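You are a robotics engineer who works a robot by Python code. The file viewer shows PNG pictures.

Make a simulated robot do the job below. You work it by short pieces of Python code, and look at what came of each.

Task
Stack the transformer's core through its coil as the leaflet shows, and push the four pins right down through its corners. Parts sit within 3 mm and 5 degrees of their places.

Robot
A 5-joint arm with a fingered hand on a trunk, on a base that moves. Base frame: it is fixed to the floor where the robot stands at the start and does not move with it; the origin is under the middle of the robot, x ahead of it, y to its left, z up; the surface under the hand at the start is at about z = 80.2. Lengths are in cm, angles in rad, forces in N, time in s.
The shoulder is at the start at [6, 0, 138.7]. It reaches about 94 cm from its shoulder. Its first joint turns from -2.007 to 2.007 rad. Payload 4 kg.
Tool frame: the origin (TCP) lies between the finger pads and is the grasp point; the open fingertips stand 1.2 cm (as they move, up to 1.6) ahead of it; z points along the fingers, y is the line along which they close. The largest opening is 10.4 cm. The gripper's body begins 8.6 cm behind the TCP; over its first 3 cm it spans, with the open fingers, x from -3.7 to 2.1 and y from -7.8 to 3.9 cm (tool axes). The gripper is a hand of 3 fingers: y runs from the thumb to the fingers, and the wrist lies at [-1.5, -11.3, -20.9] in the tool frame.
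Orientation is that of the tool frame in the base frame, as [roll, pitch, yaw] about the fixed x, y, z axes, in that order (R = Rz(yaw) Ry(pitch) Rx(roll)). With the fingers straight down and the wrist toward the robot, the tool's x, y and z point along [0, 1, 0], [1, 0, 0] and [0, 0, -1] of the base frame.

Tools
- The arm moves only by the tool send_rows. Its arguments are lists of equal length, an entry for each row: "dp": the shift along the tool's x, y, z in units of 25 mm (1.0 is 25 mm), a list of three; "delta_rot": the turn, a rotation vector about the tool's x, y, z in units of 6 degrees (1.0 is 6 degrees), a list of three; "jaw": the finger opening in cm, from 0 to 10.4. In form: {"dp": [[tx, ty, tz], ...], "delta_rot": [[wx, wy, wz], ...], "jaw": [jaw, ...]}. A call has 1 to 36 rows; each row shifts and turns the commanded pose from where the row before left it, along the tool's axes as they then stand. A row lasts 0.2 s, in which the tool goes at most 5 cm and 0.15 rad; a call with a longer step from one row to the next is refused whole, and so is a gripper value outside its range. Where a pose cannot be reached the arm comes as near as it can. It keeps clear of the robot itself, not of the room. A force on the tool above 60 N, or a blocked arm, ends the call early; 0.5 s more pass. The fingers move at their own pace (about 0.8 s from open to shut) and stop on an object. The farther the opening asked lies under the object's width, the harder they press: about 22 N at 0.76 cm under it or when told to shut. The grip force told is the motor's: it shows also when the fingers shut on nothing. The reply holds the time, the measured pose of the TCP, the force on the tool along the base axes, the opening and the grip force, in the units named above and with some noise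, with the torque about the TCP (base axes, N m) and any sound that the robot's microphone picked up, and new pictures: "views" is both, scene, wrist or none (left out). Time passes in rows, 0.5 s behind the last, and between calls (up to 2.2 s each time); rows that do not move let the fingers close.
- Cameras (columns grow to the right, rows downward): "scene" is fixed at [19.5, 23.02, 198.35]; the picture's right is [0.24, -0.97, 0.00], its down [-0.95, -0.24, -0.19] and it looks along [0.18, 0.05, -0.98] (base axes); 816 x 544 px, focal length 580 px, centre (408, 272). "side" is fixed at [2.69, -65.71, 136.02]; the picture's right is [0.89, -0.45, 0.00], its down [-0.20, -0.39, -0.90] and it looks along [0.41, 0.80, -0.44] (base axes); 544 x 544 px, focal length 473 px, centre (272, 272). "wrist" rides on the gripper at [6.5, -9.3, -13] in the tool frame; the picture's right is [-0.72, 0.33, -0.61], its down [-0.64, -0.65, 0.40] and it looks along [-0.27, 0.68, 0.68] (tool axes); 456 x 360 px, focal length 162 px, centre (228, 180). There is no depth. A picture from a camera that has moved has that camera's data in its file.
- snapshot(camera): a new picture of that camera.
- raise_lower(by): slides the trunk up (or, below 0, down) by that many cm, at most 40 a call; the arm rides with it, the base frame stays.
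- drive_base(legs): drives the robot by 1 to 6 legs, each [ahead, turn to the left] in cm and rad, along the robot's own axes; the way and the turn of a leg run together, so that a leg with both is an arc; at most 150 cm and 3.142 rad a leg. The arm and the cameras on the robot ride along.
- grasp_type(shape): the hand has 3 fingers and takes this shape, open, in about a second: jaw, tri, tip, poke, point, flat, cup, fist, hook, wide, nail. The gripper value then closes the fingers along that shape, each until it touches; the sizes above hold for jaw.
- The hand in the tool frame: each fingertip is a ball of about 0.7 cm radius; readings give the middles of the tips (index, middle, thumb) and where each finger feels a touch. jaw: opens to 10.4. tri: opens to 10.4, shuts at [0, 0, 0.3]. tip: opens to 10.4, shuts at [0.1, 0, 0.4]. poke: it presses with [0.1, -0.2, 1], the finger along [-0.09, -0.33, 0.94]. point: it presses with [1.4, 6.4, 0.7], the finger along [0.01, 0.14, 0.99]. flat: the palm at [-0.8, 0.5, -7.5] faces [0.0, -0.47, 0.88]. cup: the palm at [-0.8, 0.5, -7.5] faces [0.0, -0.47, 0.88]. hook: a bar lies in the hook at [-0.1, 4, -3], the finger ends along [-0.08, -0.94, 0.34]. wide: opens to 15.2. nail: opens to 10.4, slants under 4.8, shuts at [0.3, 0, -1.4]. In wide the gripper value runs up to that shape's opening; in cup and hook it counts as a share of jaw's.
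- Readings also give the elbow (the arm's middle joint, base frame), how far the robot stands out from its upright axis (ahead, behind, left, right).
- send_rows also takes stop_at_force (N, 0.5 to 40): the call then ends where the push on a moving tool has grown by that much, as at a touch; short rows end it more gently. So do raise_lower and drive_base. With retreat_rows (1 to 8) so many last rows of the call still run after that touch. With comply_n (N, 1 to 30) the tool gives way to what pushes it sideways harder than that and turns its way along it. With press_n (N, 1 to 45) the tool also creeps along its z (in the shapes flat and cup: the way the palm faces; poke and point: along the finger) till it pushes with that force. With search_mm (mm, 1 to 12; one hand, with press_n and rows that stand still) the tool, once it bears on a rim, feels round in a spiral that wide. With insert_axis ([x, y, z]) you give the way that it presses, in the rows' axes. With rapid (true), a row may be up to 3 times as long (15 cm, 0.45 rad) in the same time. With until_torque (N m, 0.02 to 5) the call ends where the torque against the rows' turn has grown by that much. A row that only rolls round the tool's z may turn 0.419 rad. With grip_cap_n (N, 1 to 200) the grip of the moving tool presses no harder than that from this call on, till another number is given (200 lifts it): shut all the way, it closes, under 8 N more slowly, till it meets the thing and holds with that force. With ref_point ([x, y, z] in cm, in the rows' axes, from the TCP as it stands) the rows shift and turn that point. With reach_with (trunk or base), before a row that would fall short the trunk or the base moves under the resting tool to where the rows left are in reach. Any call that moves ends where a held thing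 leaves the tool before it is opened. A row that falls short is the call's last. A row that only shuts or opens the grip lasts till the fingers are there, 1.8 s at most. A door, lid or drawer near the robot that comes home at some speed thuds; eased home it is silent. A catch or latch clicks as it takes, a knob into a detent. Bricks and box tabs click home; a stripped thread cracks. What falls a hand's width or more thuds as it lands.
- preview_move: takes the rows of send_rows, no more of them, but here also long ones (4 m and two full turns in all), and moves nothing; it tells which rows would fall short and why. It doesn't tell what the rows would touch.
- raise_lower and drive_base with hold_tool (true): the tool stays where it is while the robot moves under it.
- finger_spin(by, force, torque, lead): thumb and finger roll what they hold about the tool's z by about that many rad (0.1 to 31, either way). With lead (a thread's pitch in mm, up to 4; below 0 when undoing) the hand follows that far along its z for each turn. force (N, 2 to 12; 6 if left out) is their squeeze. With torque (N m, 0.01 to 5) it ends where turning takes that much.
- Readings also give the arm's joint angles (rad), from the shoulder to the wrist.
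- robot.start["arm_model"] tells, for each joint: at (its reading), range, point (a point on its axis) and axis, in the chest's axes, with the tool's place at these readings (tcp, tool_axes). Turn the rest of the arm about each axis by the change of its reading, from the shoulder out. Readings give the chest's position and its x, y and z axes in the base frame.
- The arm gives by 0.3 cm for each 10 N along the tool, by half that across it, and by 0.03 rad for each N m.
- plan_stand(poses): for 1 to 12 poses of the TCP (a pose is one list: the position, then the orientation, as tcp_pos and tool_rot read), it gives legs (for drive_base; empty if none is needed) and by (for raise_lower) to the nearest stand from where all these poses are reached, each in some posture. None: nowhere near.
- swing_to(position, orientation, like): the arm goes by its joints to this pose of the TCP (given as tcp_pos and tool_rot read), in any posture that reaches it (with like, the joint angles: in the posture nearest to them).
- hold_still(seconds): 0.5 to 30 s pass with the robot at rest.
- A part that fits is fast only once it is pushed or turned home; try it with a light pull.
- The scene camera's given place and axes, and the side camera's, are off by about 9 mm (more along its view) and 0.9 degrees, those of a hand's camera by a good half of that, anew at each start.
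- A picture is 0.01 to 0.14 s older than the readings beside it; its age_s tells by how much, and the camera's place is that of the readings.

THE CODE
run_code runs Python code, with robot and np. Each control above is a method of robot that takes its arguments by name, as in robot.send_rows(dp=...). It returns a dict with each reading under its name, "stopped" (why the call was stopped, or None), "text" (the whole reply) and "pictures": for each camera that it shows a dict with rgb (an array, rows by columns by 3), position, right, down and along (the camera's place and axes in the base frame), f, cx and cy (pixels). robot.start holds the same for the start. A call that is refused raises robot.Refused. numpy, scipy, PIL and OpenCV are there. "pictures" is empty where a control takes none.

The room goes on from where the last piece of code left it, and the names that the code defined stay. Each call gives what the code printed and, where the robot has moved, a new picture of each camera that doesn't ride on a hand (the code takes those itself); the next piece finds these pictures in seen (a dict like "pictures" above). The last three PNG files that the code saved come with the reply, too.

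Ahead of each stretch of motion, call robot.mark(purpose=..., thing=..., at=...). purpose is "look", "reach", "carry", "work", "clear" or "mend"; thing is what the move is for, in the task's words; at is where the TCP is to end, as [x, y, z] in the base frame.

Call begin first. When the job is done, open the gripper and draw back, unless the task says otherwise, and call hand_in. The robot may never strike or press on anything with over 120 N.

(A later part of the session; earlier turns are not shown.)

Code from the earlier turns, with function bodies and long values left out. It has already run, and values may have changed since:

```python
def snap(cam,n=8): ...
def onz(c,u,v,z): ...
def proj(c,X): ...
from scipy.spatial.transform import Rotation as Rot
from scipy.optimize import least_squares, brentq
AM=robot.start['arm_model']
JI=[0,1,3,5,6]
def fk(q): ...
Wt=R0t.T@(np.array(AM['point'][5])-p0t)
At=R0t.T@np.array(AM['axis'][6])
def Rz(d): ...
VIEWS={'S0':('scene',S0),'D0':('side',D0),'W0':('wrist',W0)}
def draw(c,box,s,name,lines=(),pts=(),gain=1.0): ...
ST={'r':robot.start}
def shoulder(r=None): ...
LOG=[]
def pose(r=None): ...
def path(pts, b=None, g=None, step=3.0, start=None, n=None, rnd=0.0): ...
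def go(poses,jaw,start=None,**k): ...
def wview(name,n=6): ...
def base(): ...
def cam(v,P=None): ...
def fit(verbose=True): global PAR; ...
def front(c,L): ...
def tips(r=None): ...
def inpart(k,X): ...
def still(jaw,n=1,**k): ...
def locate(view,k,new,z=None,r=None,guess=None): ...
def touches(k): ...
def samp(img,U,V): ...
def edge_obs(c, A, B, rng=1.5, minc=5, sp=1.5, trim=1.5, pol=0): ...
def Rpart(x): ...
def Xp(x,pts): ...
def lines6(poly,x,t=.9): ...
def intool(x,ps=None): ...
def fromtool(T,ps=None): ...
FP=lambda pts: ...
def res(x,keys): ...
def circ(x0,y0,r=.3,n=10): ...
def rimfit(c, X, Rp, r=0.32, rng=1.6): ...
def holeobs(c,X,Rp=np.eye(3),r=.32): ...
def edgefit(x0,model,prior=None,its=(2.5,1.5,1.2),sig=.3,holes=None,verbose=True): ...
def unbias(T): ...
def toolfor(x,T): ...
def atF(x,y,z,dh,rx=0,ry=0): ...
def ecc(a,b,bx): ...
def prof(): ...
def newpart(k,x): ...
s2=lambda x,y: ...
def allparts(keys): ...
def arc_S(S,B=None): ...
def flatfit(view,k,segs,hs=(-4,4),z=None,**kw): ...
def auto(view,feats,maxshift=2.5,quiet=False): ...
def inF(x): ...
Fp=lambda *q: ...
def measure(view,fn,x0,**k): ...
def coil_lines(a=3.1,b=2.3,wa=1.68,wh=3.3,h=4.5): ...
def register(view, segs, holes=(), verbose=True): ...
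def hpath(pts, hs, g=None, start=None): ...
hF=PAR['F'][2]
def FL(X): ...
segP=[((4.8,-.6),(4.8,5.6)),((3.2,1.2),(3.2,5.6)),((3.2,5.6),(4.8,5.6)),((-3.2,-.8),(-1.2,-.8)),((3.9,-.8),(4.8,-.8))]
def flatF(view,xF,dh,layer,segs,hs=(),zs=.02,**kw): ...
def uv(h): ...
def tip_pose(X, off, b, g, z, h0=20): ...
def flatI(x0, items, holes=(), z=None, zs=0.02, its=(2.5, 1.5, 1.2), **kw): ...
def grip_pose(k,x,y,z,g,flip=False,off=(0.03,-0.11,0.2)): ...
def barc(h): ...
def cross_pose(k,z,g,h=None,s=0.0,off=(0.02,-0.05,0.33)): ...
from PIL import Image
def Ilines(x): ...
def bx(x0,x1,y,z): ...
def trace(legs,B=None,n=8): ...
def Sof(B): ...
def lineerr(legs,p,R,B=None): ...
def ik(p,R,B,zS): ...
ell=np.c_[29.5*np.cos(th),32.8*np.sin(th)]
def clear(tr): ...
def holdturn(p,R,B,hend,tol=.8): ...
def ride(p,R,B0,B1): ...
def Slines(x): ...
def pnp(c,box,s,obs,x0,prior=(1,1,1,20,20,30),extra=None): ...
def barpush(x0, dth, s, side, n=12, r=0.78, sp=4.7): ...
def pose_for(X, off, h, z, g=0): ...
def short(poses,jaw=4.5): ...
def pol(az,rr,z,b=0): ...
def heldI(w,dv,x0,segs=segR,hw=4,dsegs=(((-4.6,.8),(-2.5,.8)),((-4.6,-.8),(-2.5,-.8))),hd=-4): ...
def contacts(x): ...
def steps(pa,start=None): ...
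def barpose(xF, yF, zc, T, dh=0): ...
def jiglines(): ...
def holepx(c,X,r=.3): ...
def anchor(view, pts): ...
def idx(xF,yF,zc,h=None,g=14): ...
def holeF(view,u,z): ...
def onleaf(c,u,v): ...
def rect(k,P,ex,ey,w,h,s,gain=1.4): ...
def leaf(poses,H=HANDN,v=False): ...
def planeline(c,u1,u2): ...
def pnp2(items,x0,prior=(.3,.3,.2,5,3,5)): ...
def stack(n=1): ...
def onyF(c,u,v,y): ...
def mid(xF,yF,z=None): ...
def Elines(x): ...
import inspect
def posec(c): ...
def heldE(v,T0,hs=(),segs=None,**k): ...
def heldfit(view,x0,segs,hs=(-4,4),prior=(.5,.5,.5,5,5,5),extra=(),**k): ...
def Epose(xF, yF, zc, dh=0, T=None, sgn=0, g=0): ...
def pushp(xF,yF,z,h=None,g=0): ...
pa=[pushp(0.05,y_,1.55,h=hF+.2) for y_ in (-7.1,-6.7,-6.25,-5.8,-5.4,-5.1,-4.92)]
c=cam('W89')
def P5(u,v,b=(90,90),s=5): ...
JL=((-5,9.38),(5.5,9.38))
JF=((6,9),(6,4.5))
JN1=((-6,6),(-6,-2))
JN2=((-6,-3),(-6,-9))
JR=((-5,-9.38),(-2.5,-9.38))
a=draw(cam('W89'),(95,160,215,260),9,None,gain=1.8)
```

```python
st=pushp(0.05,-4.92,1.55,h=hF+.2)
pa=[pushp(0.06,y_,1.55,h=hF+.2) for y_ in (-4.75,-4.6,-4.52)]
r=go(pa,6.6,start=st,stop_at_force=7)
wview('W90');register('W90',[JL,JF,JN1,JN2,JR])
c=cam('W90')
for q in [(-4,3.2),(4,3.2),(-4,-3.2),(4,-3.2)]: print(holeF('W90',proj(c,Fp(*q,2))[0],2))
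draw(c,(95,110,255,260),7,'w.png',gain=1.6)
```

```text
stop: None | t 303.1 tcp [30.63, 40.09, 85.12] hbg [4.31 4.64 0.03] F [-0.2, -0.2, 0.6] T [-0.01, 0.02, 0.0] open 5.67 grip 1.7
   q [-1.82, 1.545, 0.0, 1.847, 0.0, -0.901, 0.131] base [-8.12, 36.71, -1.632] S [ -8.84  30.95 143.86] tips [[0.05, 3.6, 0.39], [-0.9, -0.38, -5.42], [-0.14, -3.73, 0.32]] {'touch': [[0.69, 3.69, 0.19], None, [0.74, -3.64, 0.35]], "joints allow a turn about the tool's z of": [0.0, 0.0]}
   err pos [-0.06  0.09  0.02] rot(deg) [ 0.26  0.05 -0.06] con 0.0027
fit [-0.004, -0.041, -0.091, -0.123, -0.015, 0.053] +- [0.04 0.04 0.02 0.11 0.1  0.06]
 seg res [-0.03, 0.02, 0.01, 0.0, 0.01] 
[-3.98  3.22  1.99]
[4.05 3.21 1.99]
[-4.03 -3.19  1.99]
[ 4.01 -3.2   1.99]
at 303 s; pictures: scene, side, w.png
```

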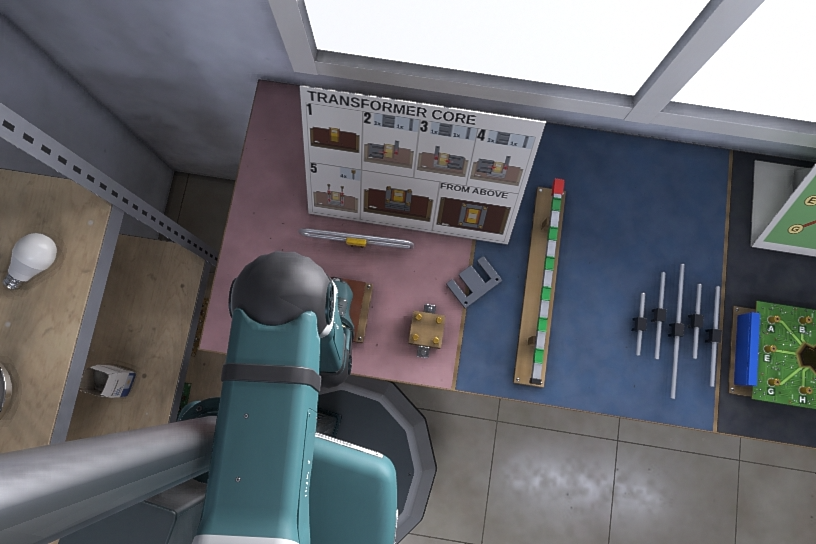

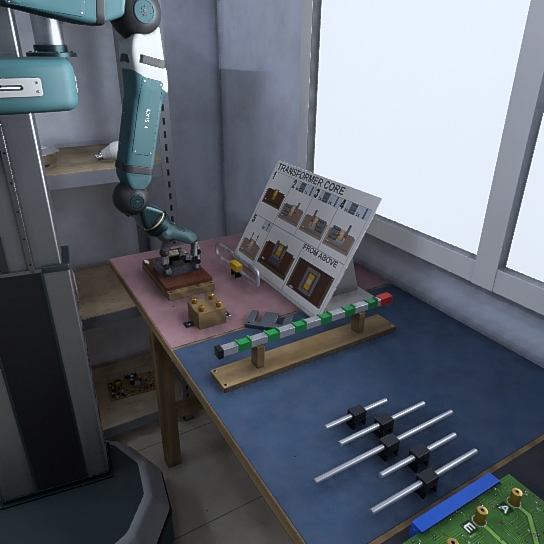

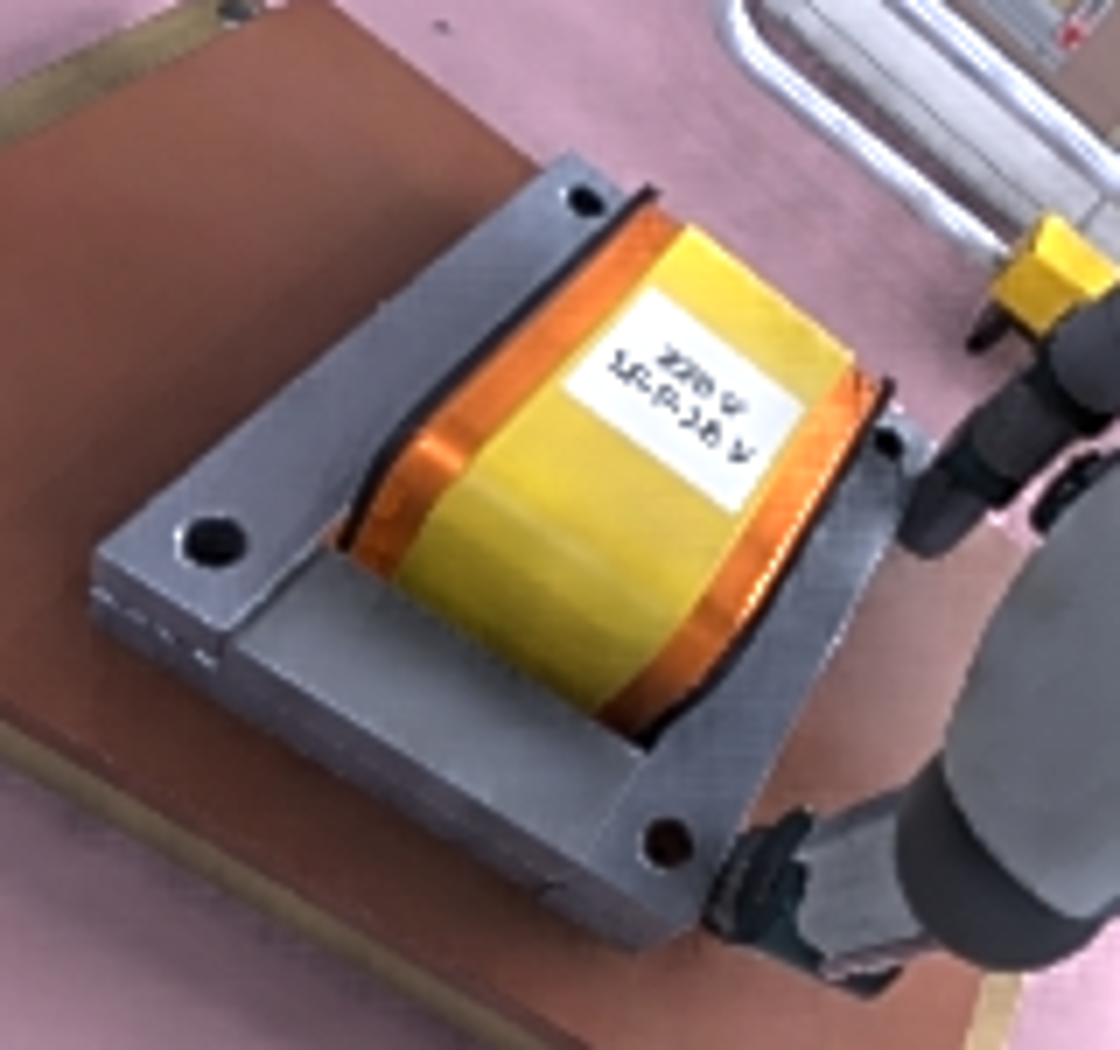

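```python
VIEWS['S90']=('scene',snap('scene',20));VIEWS['D90']=('side',snap('side',20))
def gam(im,g=.55): return (255*(im/255.)**g).astype(np.uint8)
Image.fromarray(gam(draw(cam('S90'),(60,130,300,460),4,None),.6)).save('s.png')
Image.fromarray(gam(draw(cam('D90'),(60,230,300,544),4,None),.55)).save('d.png')
Image.fromarray(gam(draw(cam('W90'),(0,0,456,360),2.5,None),.7)).save('w.png')
```

```text
at 303 s; pictures: s.png, d.png, w.png
```

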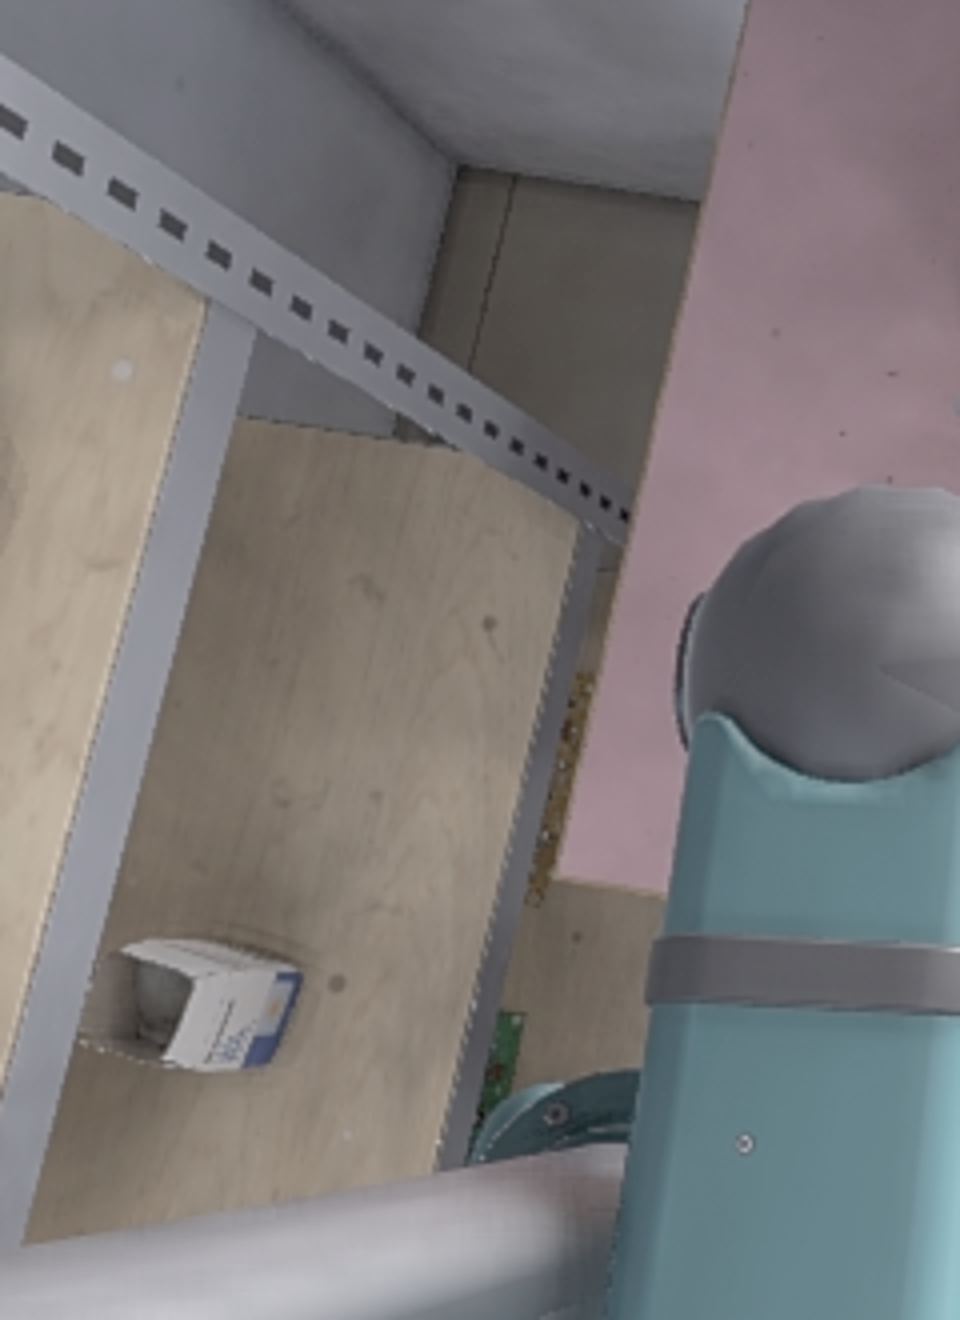

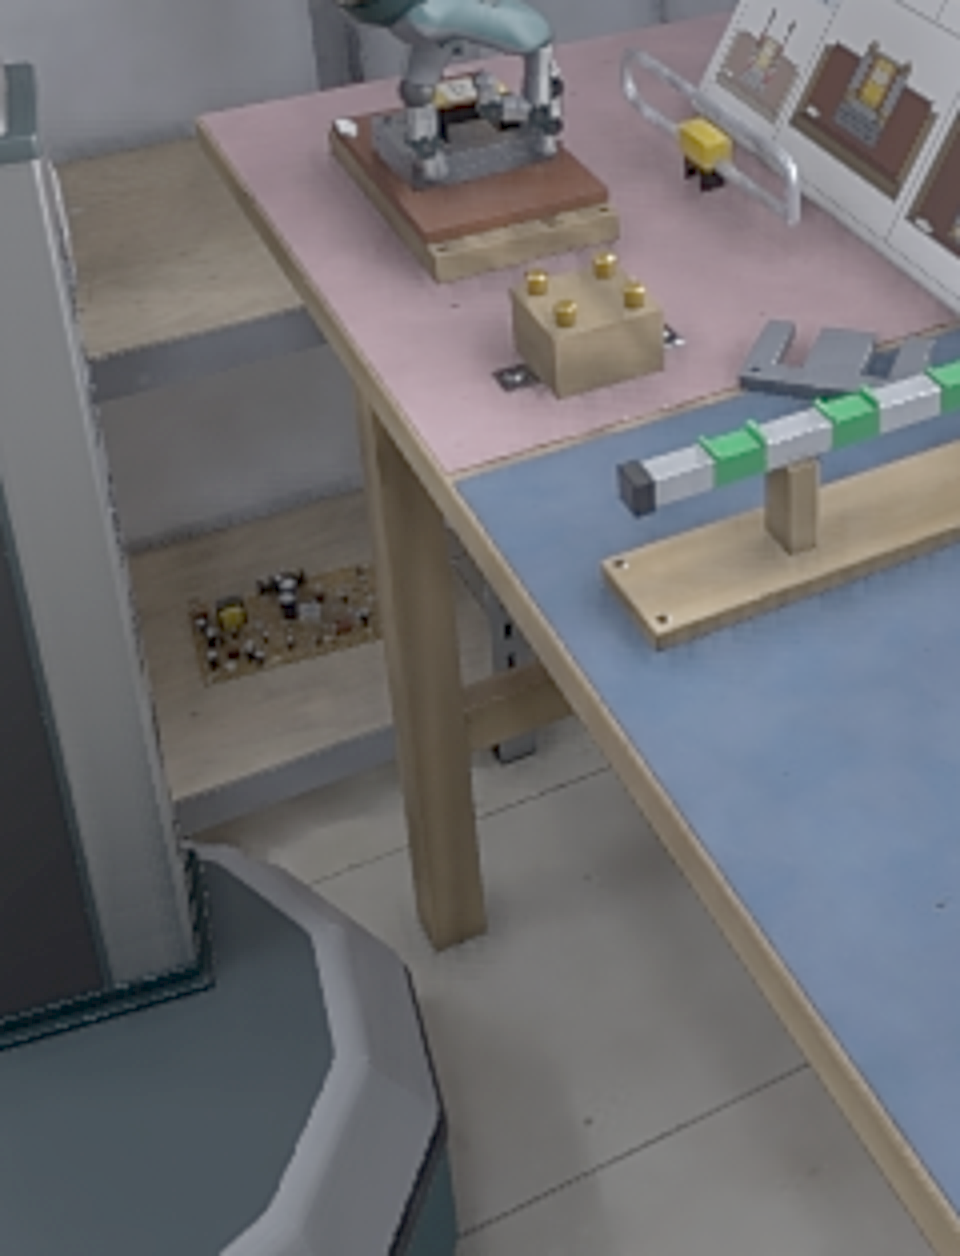

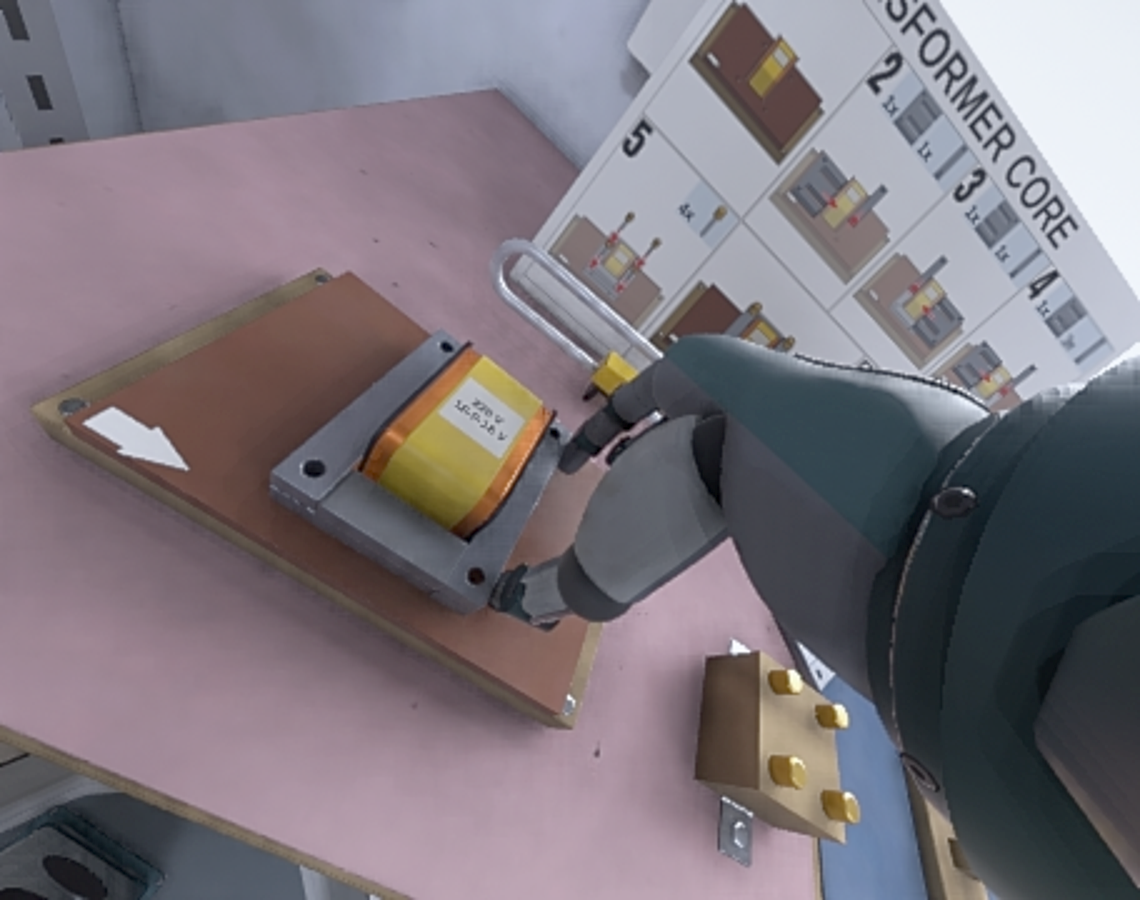

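```python
print([k for k,v in VIEWS.items() if v[0]=='side'])
ks=[k for k,v in VIEWS.items() if v[0]=='side']
ims=[gam(draw(cam(k),(95,340,225,480),5,None),.5) for k in (ks[0],'D90')]
Image.fromarray(np.hstack(ims)).save('d.png')
a=VIEWS[ks[0]][1]['rgb'].astype(float);b=VIEWS['D90'][1]['rgb'].astype(float)
dd_=np.clip(128+(b-a)*5,0,255).astype(np.uint8)
Image.fromarray(dd_).crop((60,280,300,544)).resize((960,1056),Image.BICUBIC).save('e.png')
for i,r_ in enumerate(LOG):
    if r_.get('stopped') and 'left' in r_['stopped'] or 'sound' in str(r_.keys()): print(i,r_['time'],r_['stopped'],r_['tcp_pos'],r_['robot x, y, heading'],{k:v for k,v in r_.items() if 'sound' in k or 'heard' in k})
```

```text
['D0', 'D1', 'D2', 'D42', 'D43', 'D47', 'D48', 'D51', 'D52', 'D53', 'D54', 'D55', 'D56', 'D57', 'D58', 'D59', 'D60', 'D63', 'D65', 'D66', 'D67', 'D70', 'D71', 'D72', 'D73', 'D76', 'D78', 'D85', 'D86', 'D87', 'D88', 'D90']
8 30.8 stopped in row 4: the held thing left the tool; the commanded pose is now the measured one [49.17, -13.25, 83.91] [-14.12, 23.24, 1.242] {}
15 41.2 stopped in row 8: the held thing left the tool; the commanded pose is now the measured one [48.39, -13.07, 84.45] [-14.12, 23.24, 1.242] {}
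22 56.1 stopped in row 19: the held thing left the tool; the commanded pose is now the measured one [37.11, 17.92, 91.24] [-14.12, 23.23, 1.242] {}
54 117.6 stopped in row 10: the held thing left the tool; the commanded pose is now the measured one [49.53, 56.59, 82.54] [-9.08, 33.61, 0.962] {}
64 136.1 stopped in row 6: the held thing left the tool; the commanded pose is now the measured one [50.48, 61.19, 82.69] [-9.08, 33.61, 0.962] {}
69 145.8 stopped in leg 1: the held thing left the tool; the commanded pose is now the measured one [41.52, 59.63, 90.49] [-9.08, 33.61, 0.962] {}
77 178.6 stopped in leg 1: the held thing left the tool; the commanded pose is now the measured one [30.32, 63.45, 86.34] [5.94, 4.24, -0.422] {'heard': 'thud, thud'}
at 303 s; pictures: d.png, e.png
```

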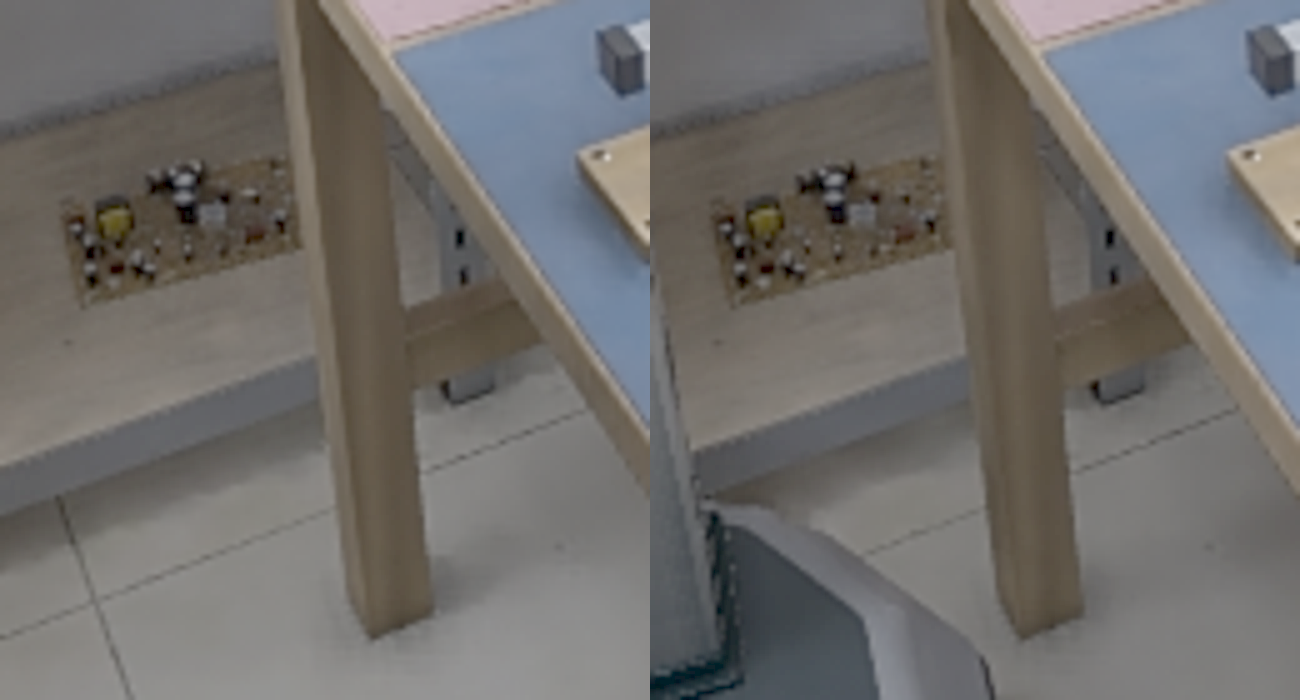

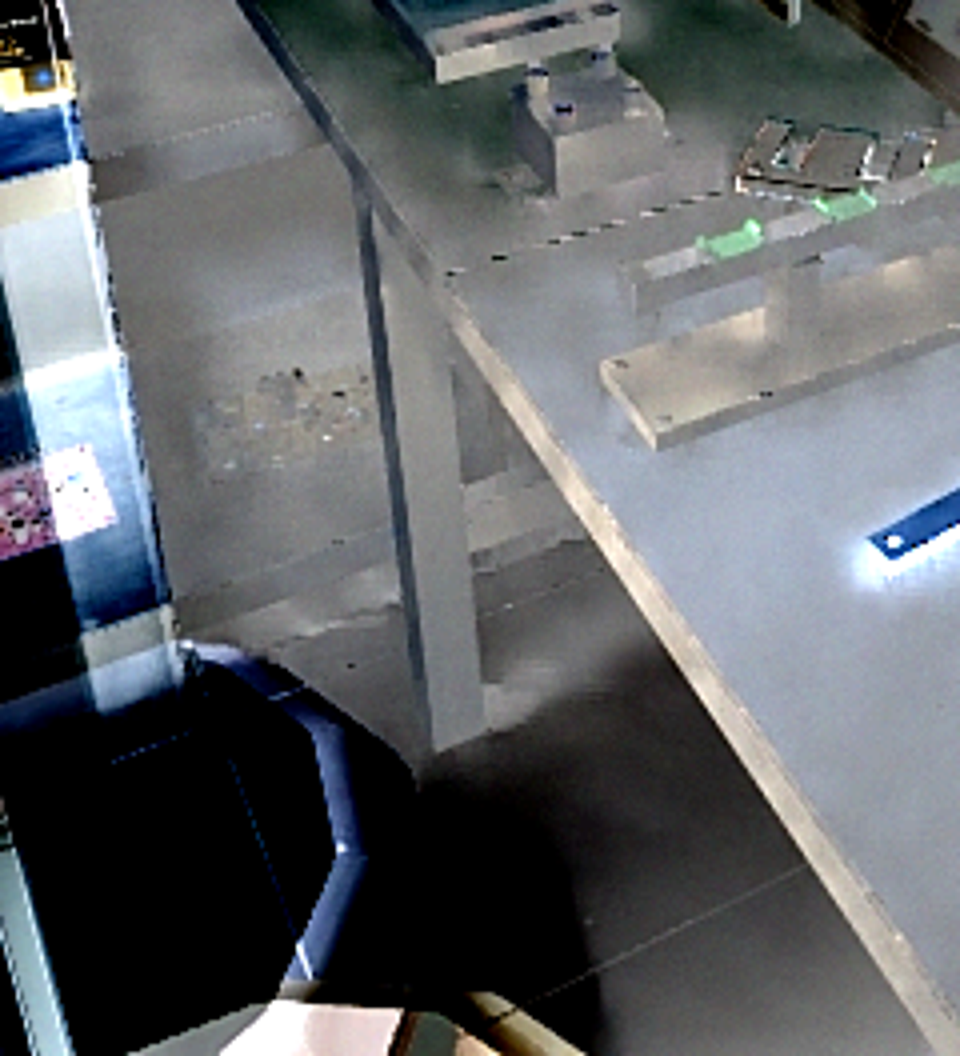

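```python
print(AM); print(Wt,At,JI,ell.shape)
Image.fromarray(gam(VIEWS['S0'][1]['rgb'],.7)).resize((1224,816),Image.BICUBIC).save('s.png')
Image.fromarray(gam(VIEWS['D0'][1]['rgb'],.7)).resize((1088,1088),Image.BICUBIC).save('d.png')
print(ST['r']['text'])
```

```text
{'at': [0.01972, 0.89448, 0.0, 2.05949, 0.0, -0.45815, -0.01606], 'range': [[-1.95477, 1.95477], [-0.31416, 2.70526], [0.0, 0.0], [0.03491, 2.56563], [0.0, 0.0], [-2.00713, 2.00713], [-3.00197, 3.00197]], 'point': [[5.99, -0.01, -9.99], [5.99, -0.01, 0.01], [13.93, -0.17, 6.38], [34.79, -0.58, 18.33], [40.58, -0.69, 7.88], [45.08, -0.78, -15.81], [49.29, -0.86, -21.4]], 'axis': [[0.0, 0.0001, -1.0], [0.0197, 0.9998, 0.0001], [0.0, 0.0, 0.0], [0.0197, 0.9998, 0.0001], [0.0, 0.0, 0.0], [0.0197, 0.9998, 0.0001], [0.6016, -0.0118, -0.7987]], 'slides': [False, False, False, False, False, False, False], 'tcp': [56.43, 0.45, -36.75], 'tool_axes': [[0.0068, 0.9999, -0.0096], [1.0, -0.0068, -0.0002], [-0.0002, -0.0096, -1.0]]}
[ -1.51 -11.34 -20.92] [-0.   0.6  0.8] [0, 1, 3, 5, 6] (72, 2)
time: 303.1
tcp_pos: [30.63, 40.09, 85.12]
tool_rot: [-3.141, -0.081, 1.646]
wrist_force: [-0.2, -0.2, 0.6]
wrist_torque: [-0.01, 0.02, 0.0]
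opening: 5.67
grasp_force: 1.7
shape: tip
fingertips: [[0.05, 3.6, 0.39], [-0.9, -0.38, -5.42], [-0.14, -3.73, 0.32]]
touch: [[0.69, 3.69, 0.19], -, [0.74, -3.64, 0.35]]
joint angles: [-1.82, 1.545, 0.0, 1.847, 0.0, -0.901, 0.131]
elbow: [24.59, 37.03, 141.01]
joints allow a turn about the tool's z of: [0.0, 0.0]
trunk travel left (down, up): [-95.2, 3.8]
robot x, y, heading: [-8.12, 36.71, -1.632]
stands out: [28.6, 28.6, 44.3, 32.6]
chest position: [-8.41, 36.92, 143.86]
chest axes: [[-0.0695, -0.9976, -0.0001], [0.9976, -0.0695, -0.0002], [0.0002, -0.0001, 1.0]]
at 303 s; pictures: s.png, d.png
```

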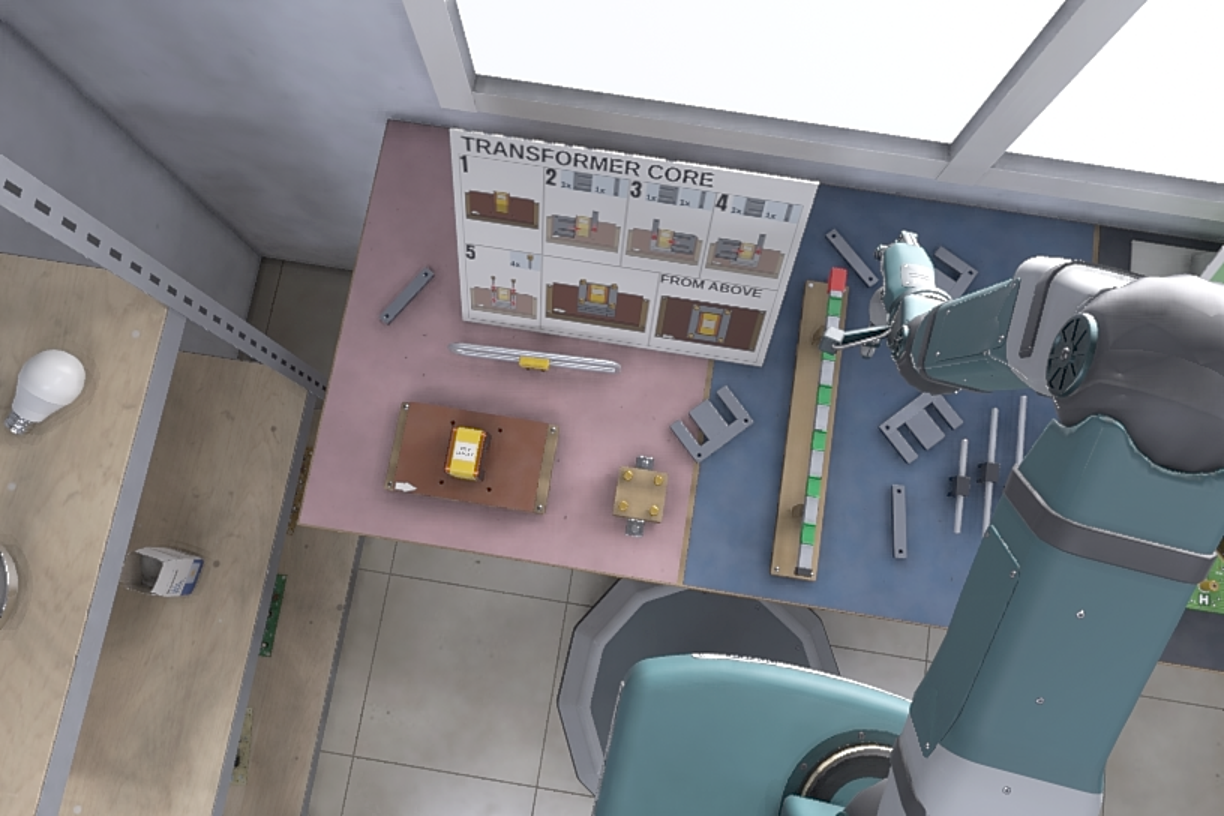

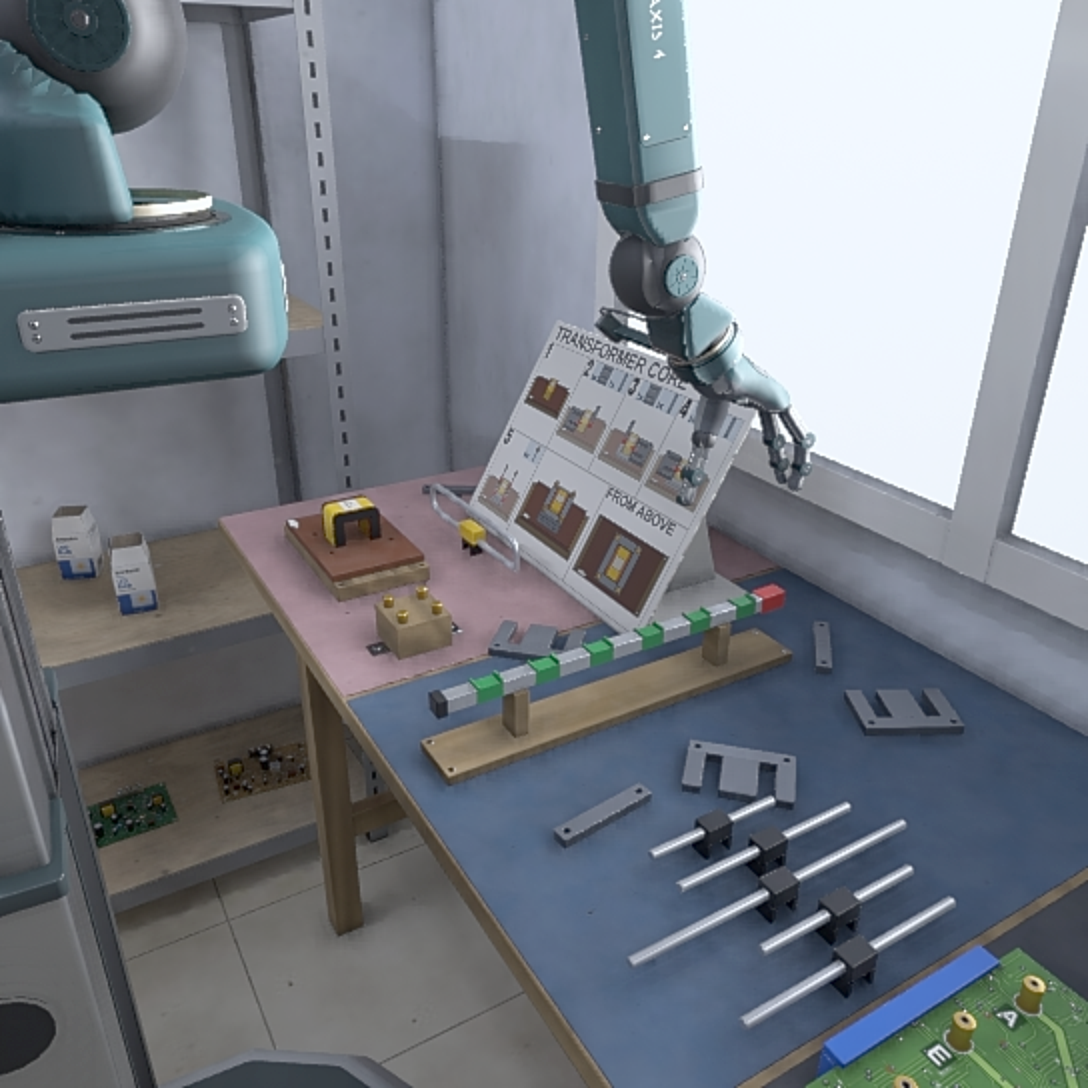

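```python
def box(c,half,yaw): return (np.array(c,float),np.array(half,float),Rz(yaw))
def tb(a0,a1,b0,b1,z0,z1,O=(16.4,65.3),yaw=4.2):
    c=np.r_[O,0]+Rz(yaw)@np.array([(a0+a1)/2,(b0+b1)/2,(z0+z1)/2]);return box(c,[(a1-a0)/2,(b1-b0)/2,(z1-z0)/2],yaw)
ROOM={'top':tb(0,62,-200,0,76,80.3),'apron':tb(7,60,-200,-3,68,77),'leg':tb(7.5,12.5,-9.2,-4,0,77),'stretch':tb(12,58,-8.5,-4.5,14,21),
 'sh1':tb(-90,41,0,40,10,15.5,(0,76),5),'sh2':tb(-90,41,0,40,53,58.5,(0,76),5),'sh3':tb(-90,41,0,40,98,104,(0,76),5),'sh4':tb(-90,41,0,40,142,149,(0,76),5),'upr':tb(35.5,41,-.3,4,0,190,(0,76),5)}
def sdb(P,b):
    d=np.abs((P-b[0])@b[2])-b[1];return np.linalg.norm(np.clip(d,0,None),axis=1)+np.clip(d.max(1),None,0)
HS=np.array([[0,5.9,.3,.8],[0,5.9,-3,1.1],[-1.8,5.9,-3,1.1],[0,-6,.2,.8],[0,-5.7,-4,1.3],[0,-4,-8,2.4],[-.8,3.5,-7.5,3],[-.8,-1,-10,3.4],[-1.2,-6,-14,4.2],[6.5,-9.3,-13,2.6],[4,-9,-14,2.2]])
def armq(p,R,B,zS,q0=None):
    Rb=Rz(B[2]);pc=Rb.T@(p-[B[0],B[1],zS]);Rc=Rb.T@R;w=pc+Rc@Wt
    def f(x):
        q=np.zeros(7);q[JI]=x;a,A_,_=fk(q);return np.r_[a-pc,Rot.from_matrix(A_@Rc.T).as_rotvec()*20]
    s=least_squares(f,q0 if q0 is not None else [-np.arctan2(w[1],w[0]-6),1.2,1.9,-.7,0]);return s.x,np.sqrt(2*s.cost)
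def spheres(x,B,zS,HS=HS):
    q=np.zeros(7);q[JI]=x;a,A_,pts=fk(q);sh,el,wr=pts[1],pts[2],pts[3]
    L=[np.r_[sh,9]]+[np.r_[sh+(el-sh)*t,6] for t in (.3,.5,.7,.85)]+[np.r_[el,6.5]]+[np.r_[el+(wr-el)*t,5.3-1.3*t] for t in np.arange(.15,1,.12)]+[np.r_[wr,4.6]]
    L+=[np.r_[a+A_@h[:3],h[3]] for h in HS];L=np.array(L);L[:,:3]=L[:,:3]@Rz(B[2]).T+[B[0],B[1],zS];return L
def roomclear(x,B,zS,HS=HS):
    L=spheres(x,B,zS,HS);o={k:(sdb(L[:,:3],b)-L[:,3]) for k,b in ROOM.items()};k=min(o,key=lambda k:o[k].min());return round(o[k].min(),1),k,int(o[k].argmin())
def pathclear(pa,B=None,zS=None,HS=HS):
    B=base() if B is None else B;zS=zS or shoulder()[2];x=np.array(ST['r']['joint angles'])[JI];out=[]
    for p,R in pa:
        x,e=armq(p,R,B,zS,x);out.append(roomclear(x,B,zS,HS)+(round(e,2),))
    return min(out),x
S=shoulder();print(S)
def polar(az,r_,z,S=None):
    S=shoulder() if S is None else S;return np.r_[S[:2]+r_*np.array([np.cos(np.radians(az)),np.sin(np.radians(az))]),z]
p0,R0=pose()
pa=path([p0+[.1,-2,.6],p0+[.3,-5,7],polar(-12,41,96),polar(-30,41,97),polar(-45,39,97),polar(-57,37,97)],b=0,g=0,n=22,rnd=3)
print(steps(pa),short(pa,10.4));m,xq=pathclear(pa[3:]);print(m,xq)
lg=[[0,np.radians(93.5)],[-22,0]];tr=trace(lg,n=8)
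print([roomclear(xq,B_,S[2]) for B_ in tr]);print(clear(tr))
print([roomclear(xq,tr[-1],z_) for z_ in range(140,50,-10)])
for B_ in (tr[8],tr[-1]): print(ride(*pa[-1],base(),B_)[0])
```

```text
[ -8.84  30.95 143.86]
(22, np.float64(3.25), np.float64(0.073)) None
(np.float64(8.3), 'top', 15, np.float64(0.0)) [-0.6   1.2   2.26 -0.96 -0.  ]
[(np.float64(17.1), 'top', 15), (np.float64(15.6), 'top', 15), (np.float64(15.6), 'top', 15), (np.float64(15.6), 'top', 15), (np.float64(15.6), 'top', 15), (np.float64(15.6), 'top', 15), (np.float64(15.6), 'top', 15), (np.float64(15.6), 'top', 15), (np.float64(15.4), 'sh3', 21), (np.float64(15.2), 'sh3', 21), (np.float64(14.9), 'sh3', 21), (np.float64(14.7), 'sh3', 21), (np.float64(14.4), 'sh3', 21), (np.float64(14.1), 'sh3', 21), (np.float64(13.9), 'sh3', 21), (np.float64(13.6), 'sh3', 21), (np.float64(13.3), 'sh3', 21)]
[2.66 5.59]
[(np.float64(13.3), 'top', 15), (np.float64(6.1), 'top', 15), (np.float64(4.4), 'top', 17), (np.float64(6.7), 'top', 21), (np.float64(11.9), 'leg', 17), (np.float64(11.9), 'leg', 17), (np.float64(10.2), 'top', 5), (np.float64(7.7), 'top', 5), (np.float64(9.4), 'top', 5)]
[27.32 58.87 97.  ]
[ 5.32 59.05 97.  ]
at 303 s; pictures: scene, side
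```

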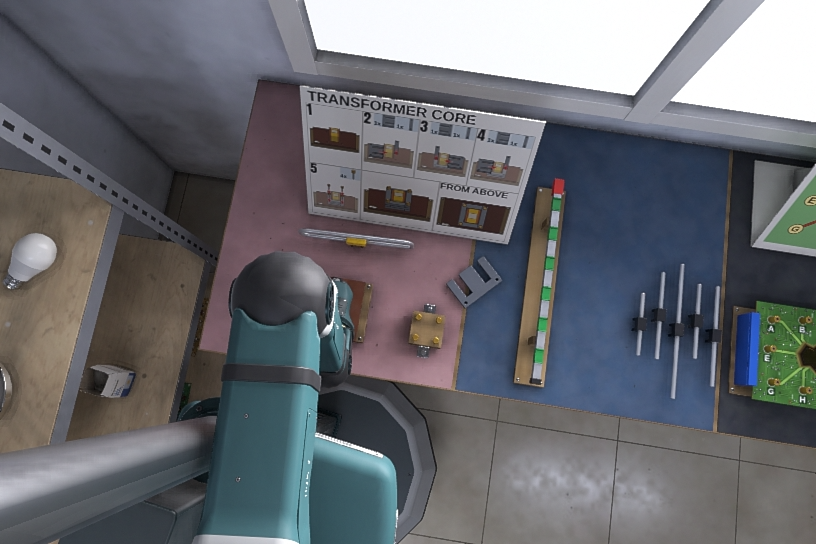

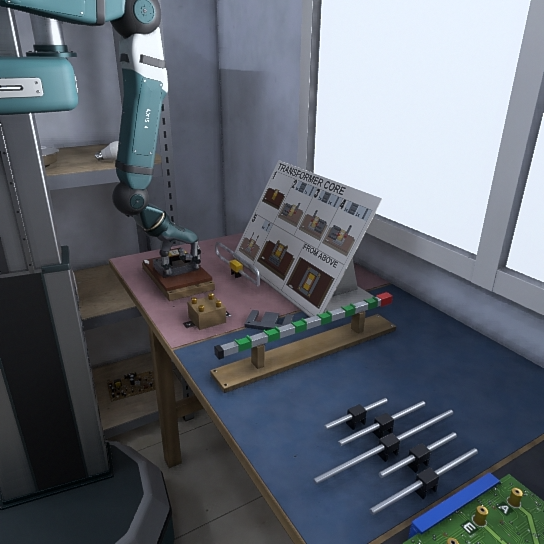

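```python
c=cam('S0');print([onz(c,u/1.5,v/1.5,15).round(1) for u,v in [(359,540),(304,812)]],onz(c,300,543,0))
p0,R0=pose()
pa=path([p0+[.1,-2,.6],p0+[.3,-5,7],polar(-12,41,96),polar(-30,41,97),polar(-45,39,97),polar(-59.5,36.5,97)],b=0,g=0,n=20,rnd=3)
print(steps(pa),short(pa,10.4))
robot.mark(purpose='clear',thing='transformer core',at=pa[-1][0].round(1).tolist())
r=go(pa,[6.6,6.6,6.6,6.6]+[10.4]*16)
lg=[[0,np.radians(99.5)],[-22,0]];tr=trace(lg,n=8);xq=np.array(r['joint angles'])[JI]
print(min([roomclear(xq,B_,S[2]) for B_ in tr]),clear(tr),min([roomclear(xq,tr[-1],z_) for z_ in range(140,50,-5)]))
```

```text
[array([14.1, 75.6, 15. ]), array([-39.2,  71.3,  15. ])] [-37.48  44.89   0.  ]
(20, np.float64(3.68), np.float64(0.083)) None
stop: stopped in row 3: the held thing left the tool; the commanded pose is now the measured one | t 304.0 tcp [30.75, 39.39, 85.52] hbg [ 3.33  4.58 -0.03] F [0.6, -0.8, 0.3] T [0.01, 0.02, 0.02] open 6.56 grip 0.1
   q [-1.801, 1.534, 0.0, 1.859, 0.0, -0.902, 0.133] base [-8.12, 36.71, -1.632] S [ -8.83  31.03 143.86] tips [[-0.01, 3.98, 0.42], [-0.91, -0.45, -4.61], [-0.04, -4.08, 0.25]] {"joints allow a turn about the tool's z of": [0.0, 0.0], 'stopped in row 3': 'the held thing left the tool; the commanded pose is now the measured one'}
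   err pos [ 21.06  39.89 -11.48] rot(deg) [ 4.21 -2.4  65.16] con 0.0033
(np.float64(-1.5), 'sh4', 5) [4.66 5.62] (np.float64(-4.6), 'sh1', 21)
at 304 s; pictures: scene, side
```

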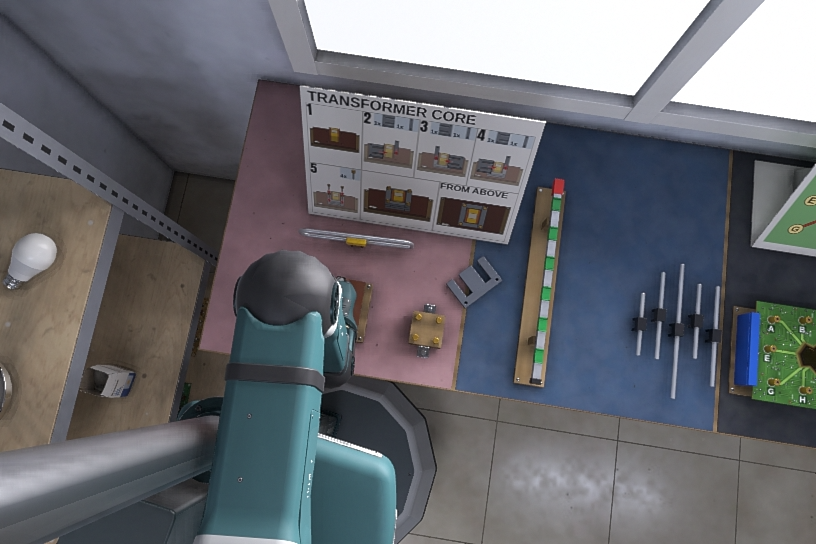

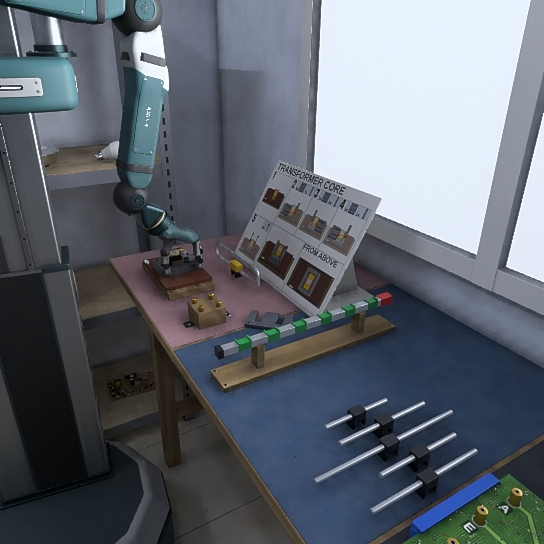

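```python
wview('W91');register('W91',[JL,JF,JN1,JN2,JR])
c=cam('W91')
for q in [(-4,3.2),(4,3.2),(-4,-3.2),(4,-3.2)]: print(holeF('W91',proj(c,Fp(*q,2))[0],2))
p0,R0=pose()
pa=path([p0+[.1,-1.3,.8],p0+[.3,-4.3,7],polar(-12,41,96),polar(-30,41,97),polar(-45,39,97),polar(-59.5,36.5,97)],b=0,g=0,n=19,rnd=3)
print(steps(pa),short(pa,10.4))
r=go(pa,10.4)
lg=[[0,np.radians(99.5)],[-22,0]];tr=trace(lg,n=8);xq=np.array(r['joint angles'])[JI]
print(min([roomclear(xq,B_,S[2]) for B_ in tr]),clear(tr),min([roomclear(xq,tr[-1],z_) for z_ in range(140,50,-5)]))
wview('W92');Image.fromarray(gam(draw(cam('W92'),(0,0,456,360),2.5,None),.7)).save('w.png')
```

```text
fit [-0.049, -0.048, -0.038, 0.008, -0.032, 0.082] +- [0.04 0.03 0.02 0.08 0.12 0.07]
 seg res [0.03, -0.02, 0.01, -0.03, -0.04] 
[-4.    3.21  1.99]
[4.04 3.2  1.99]
[-4.04 -3.19  1.99]
[ 4.01 -3.21  1.99]
(19, np.float64(3.82), np.float64(0.086)) None
stop: None | t 308.4 tcp [9.6, -0.44, 96.8] hbg [-62.04  -0.    -0.03] F [-0.9, -0.6, -0.2] T [0.0, 0.02, 0.02] open 9.32 grip 0.0
   q [-0.56, 1.206, 0.0, 2.271, 0.0, -0.983, 0.002] base [-8.12, 36.71, -1.632] S [ -8.85  30.96 143.86] tips [[-0.03, 5.77, 0.17], [-0.91, -0.45, -4.61], [0.0, -6.01, 0.06]] {"joints allow a turn about the tool's z of": [0.0, 0.0]}
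   err pos [-0.1  -0.02 -0.2 ] rot(deg) [-0.03 -0.02 -0.17] con -0.0016
(np.float64(13.1), 'sh3', 16) [4.73 5.67] (np.float64(6.4), 'top', 17)
at 309 s; pictures: scene, side, w.png
```

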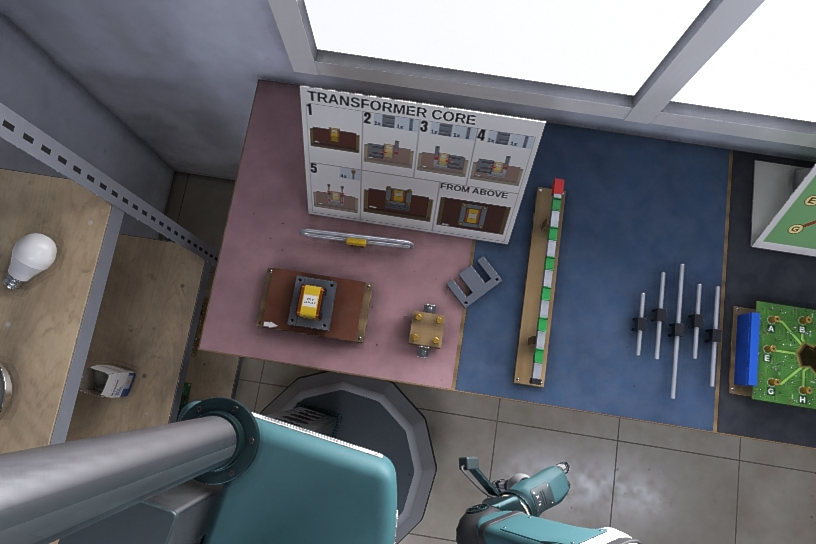

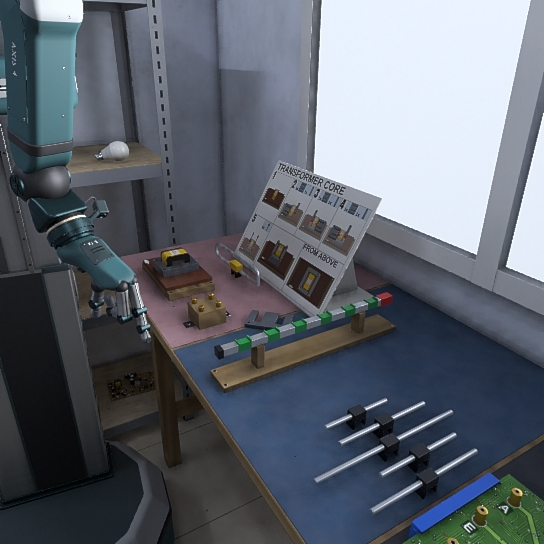

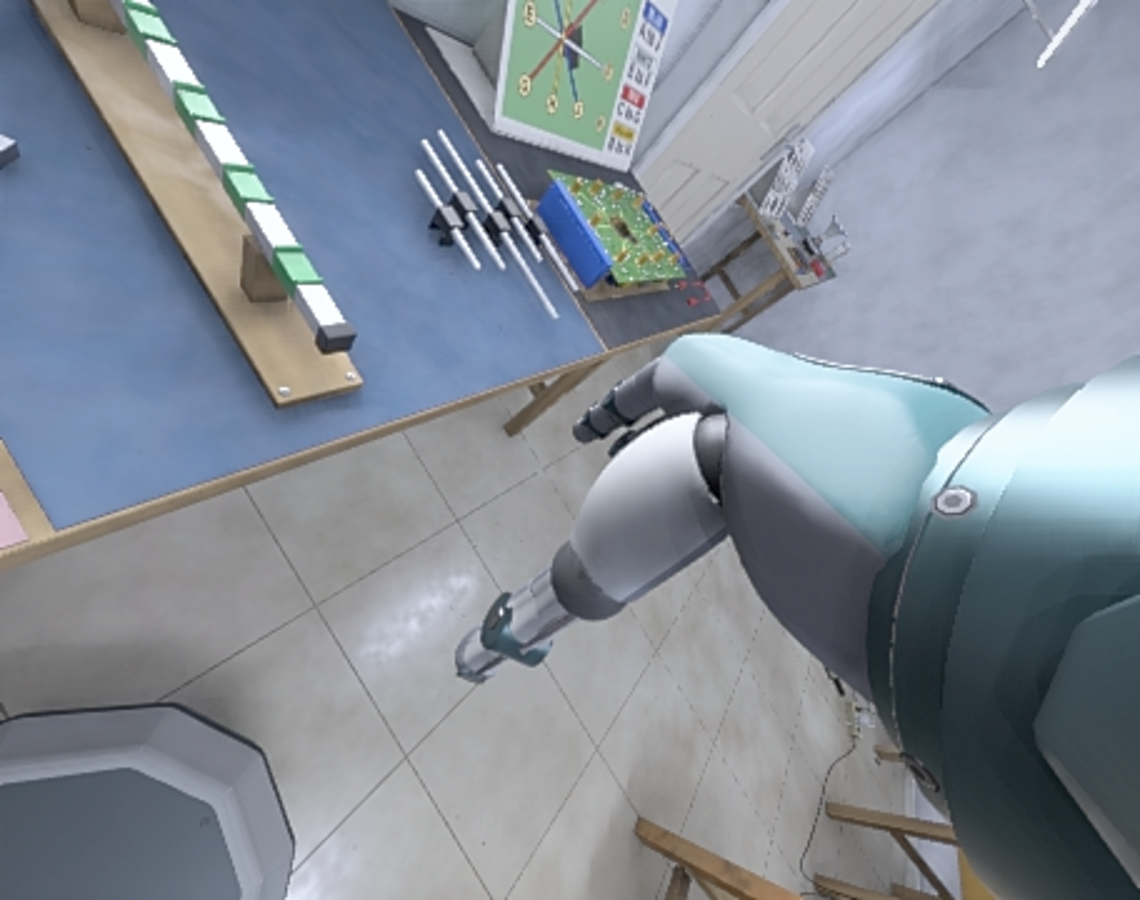

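```python
VIEWS['S92']=('scene',snap('scene',20));VIEWS['D92']=('side',snap('side',20))
c=cam('W92');print([onz(c,u/2.5,v/2.5,0).round(0) for u,v in [(640,828),(828,812),(815,885),(510,432),(880,752)]])
draw(cam('S92'),(250,250,510,370),5,'s.png',gain=1.2)
```

```text
[array([-85., -55.,   0.]), array([-162., -136.,    0.]), array([-162., -107.,    0.]), array([ 37., -83.,   0.]), array([-194., -202.,    0.])]
at 312 s; pictures: s.png
```

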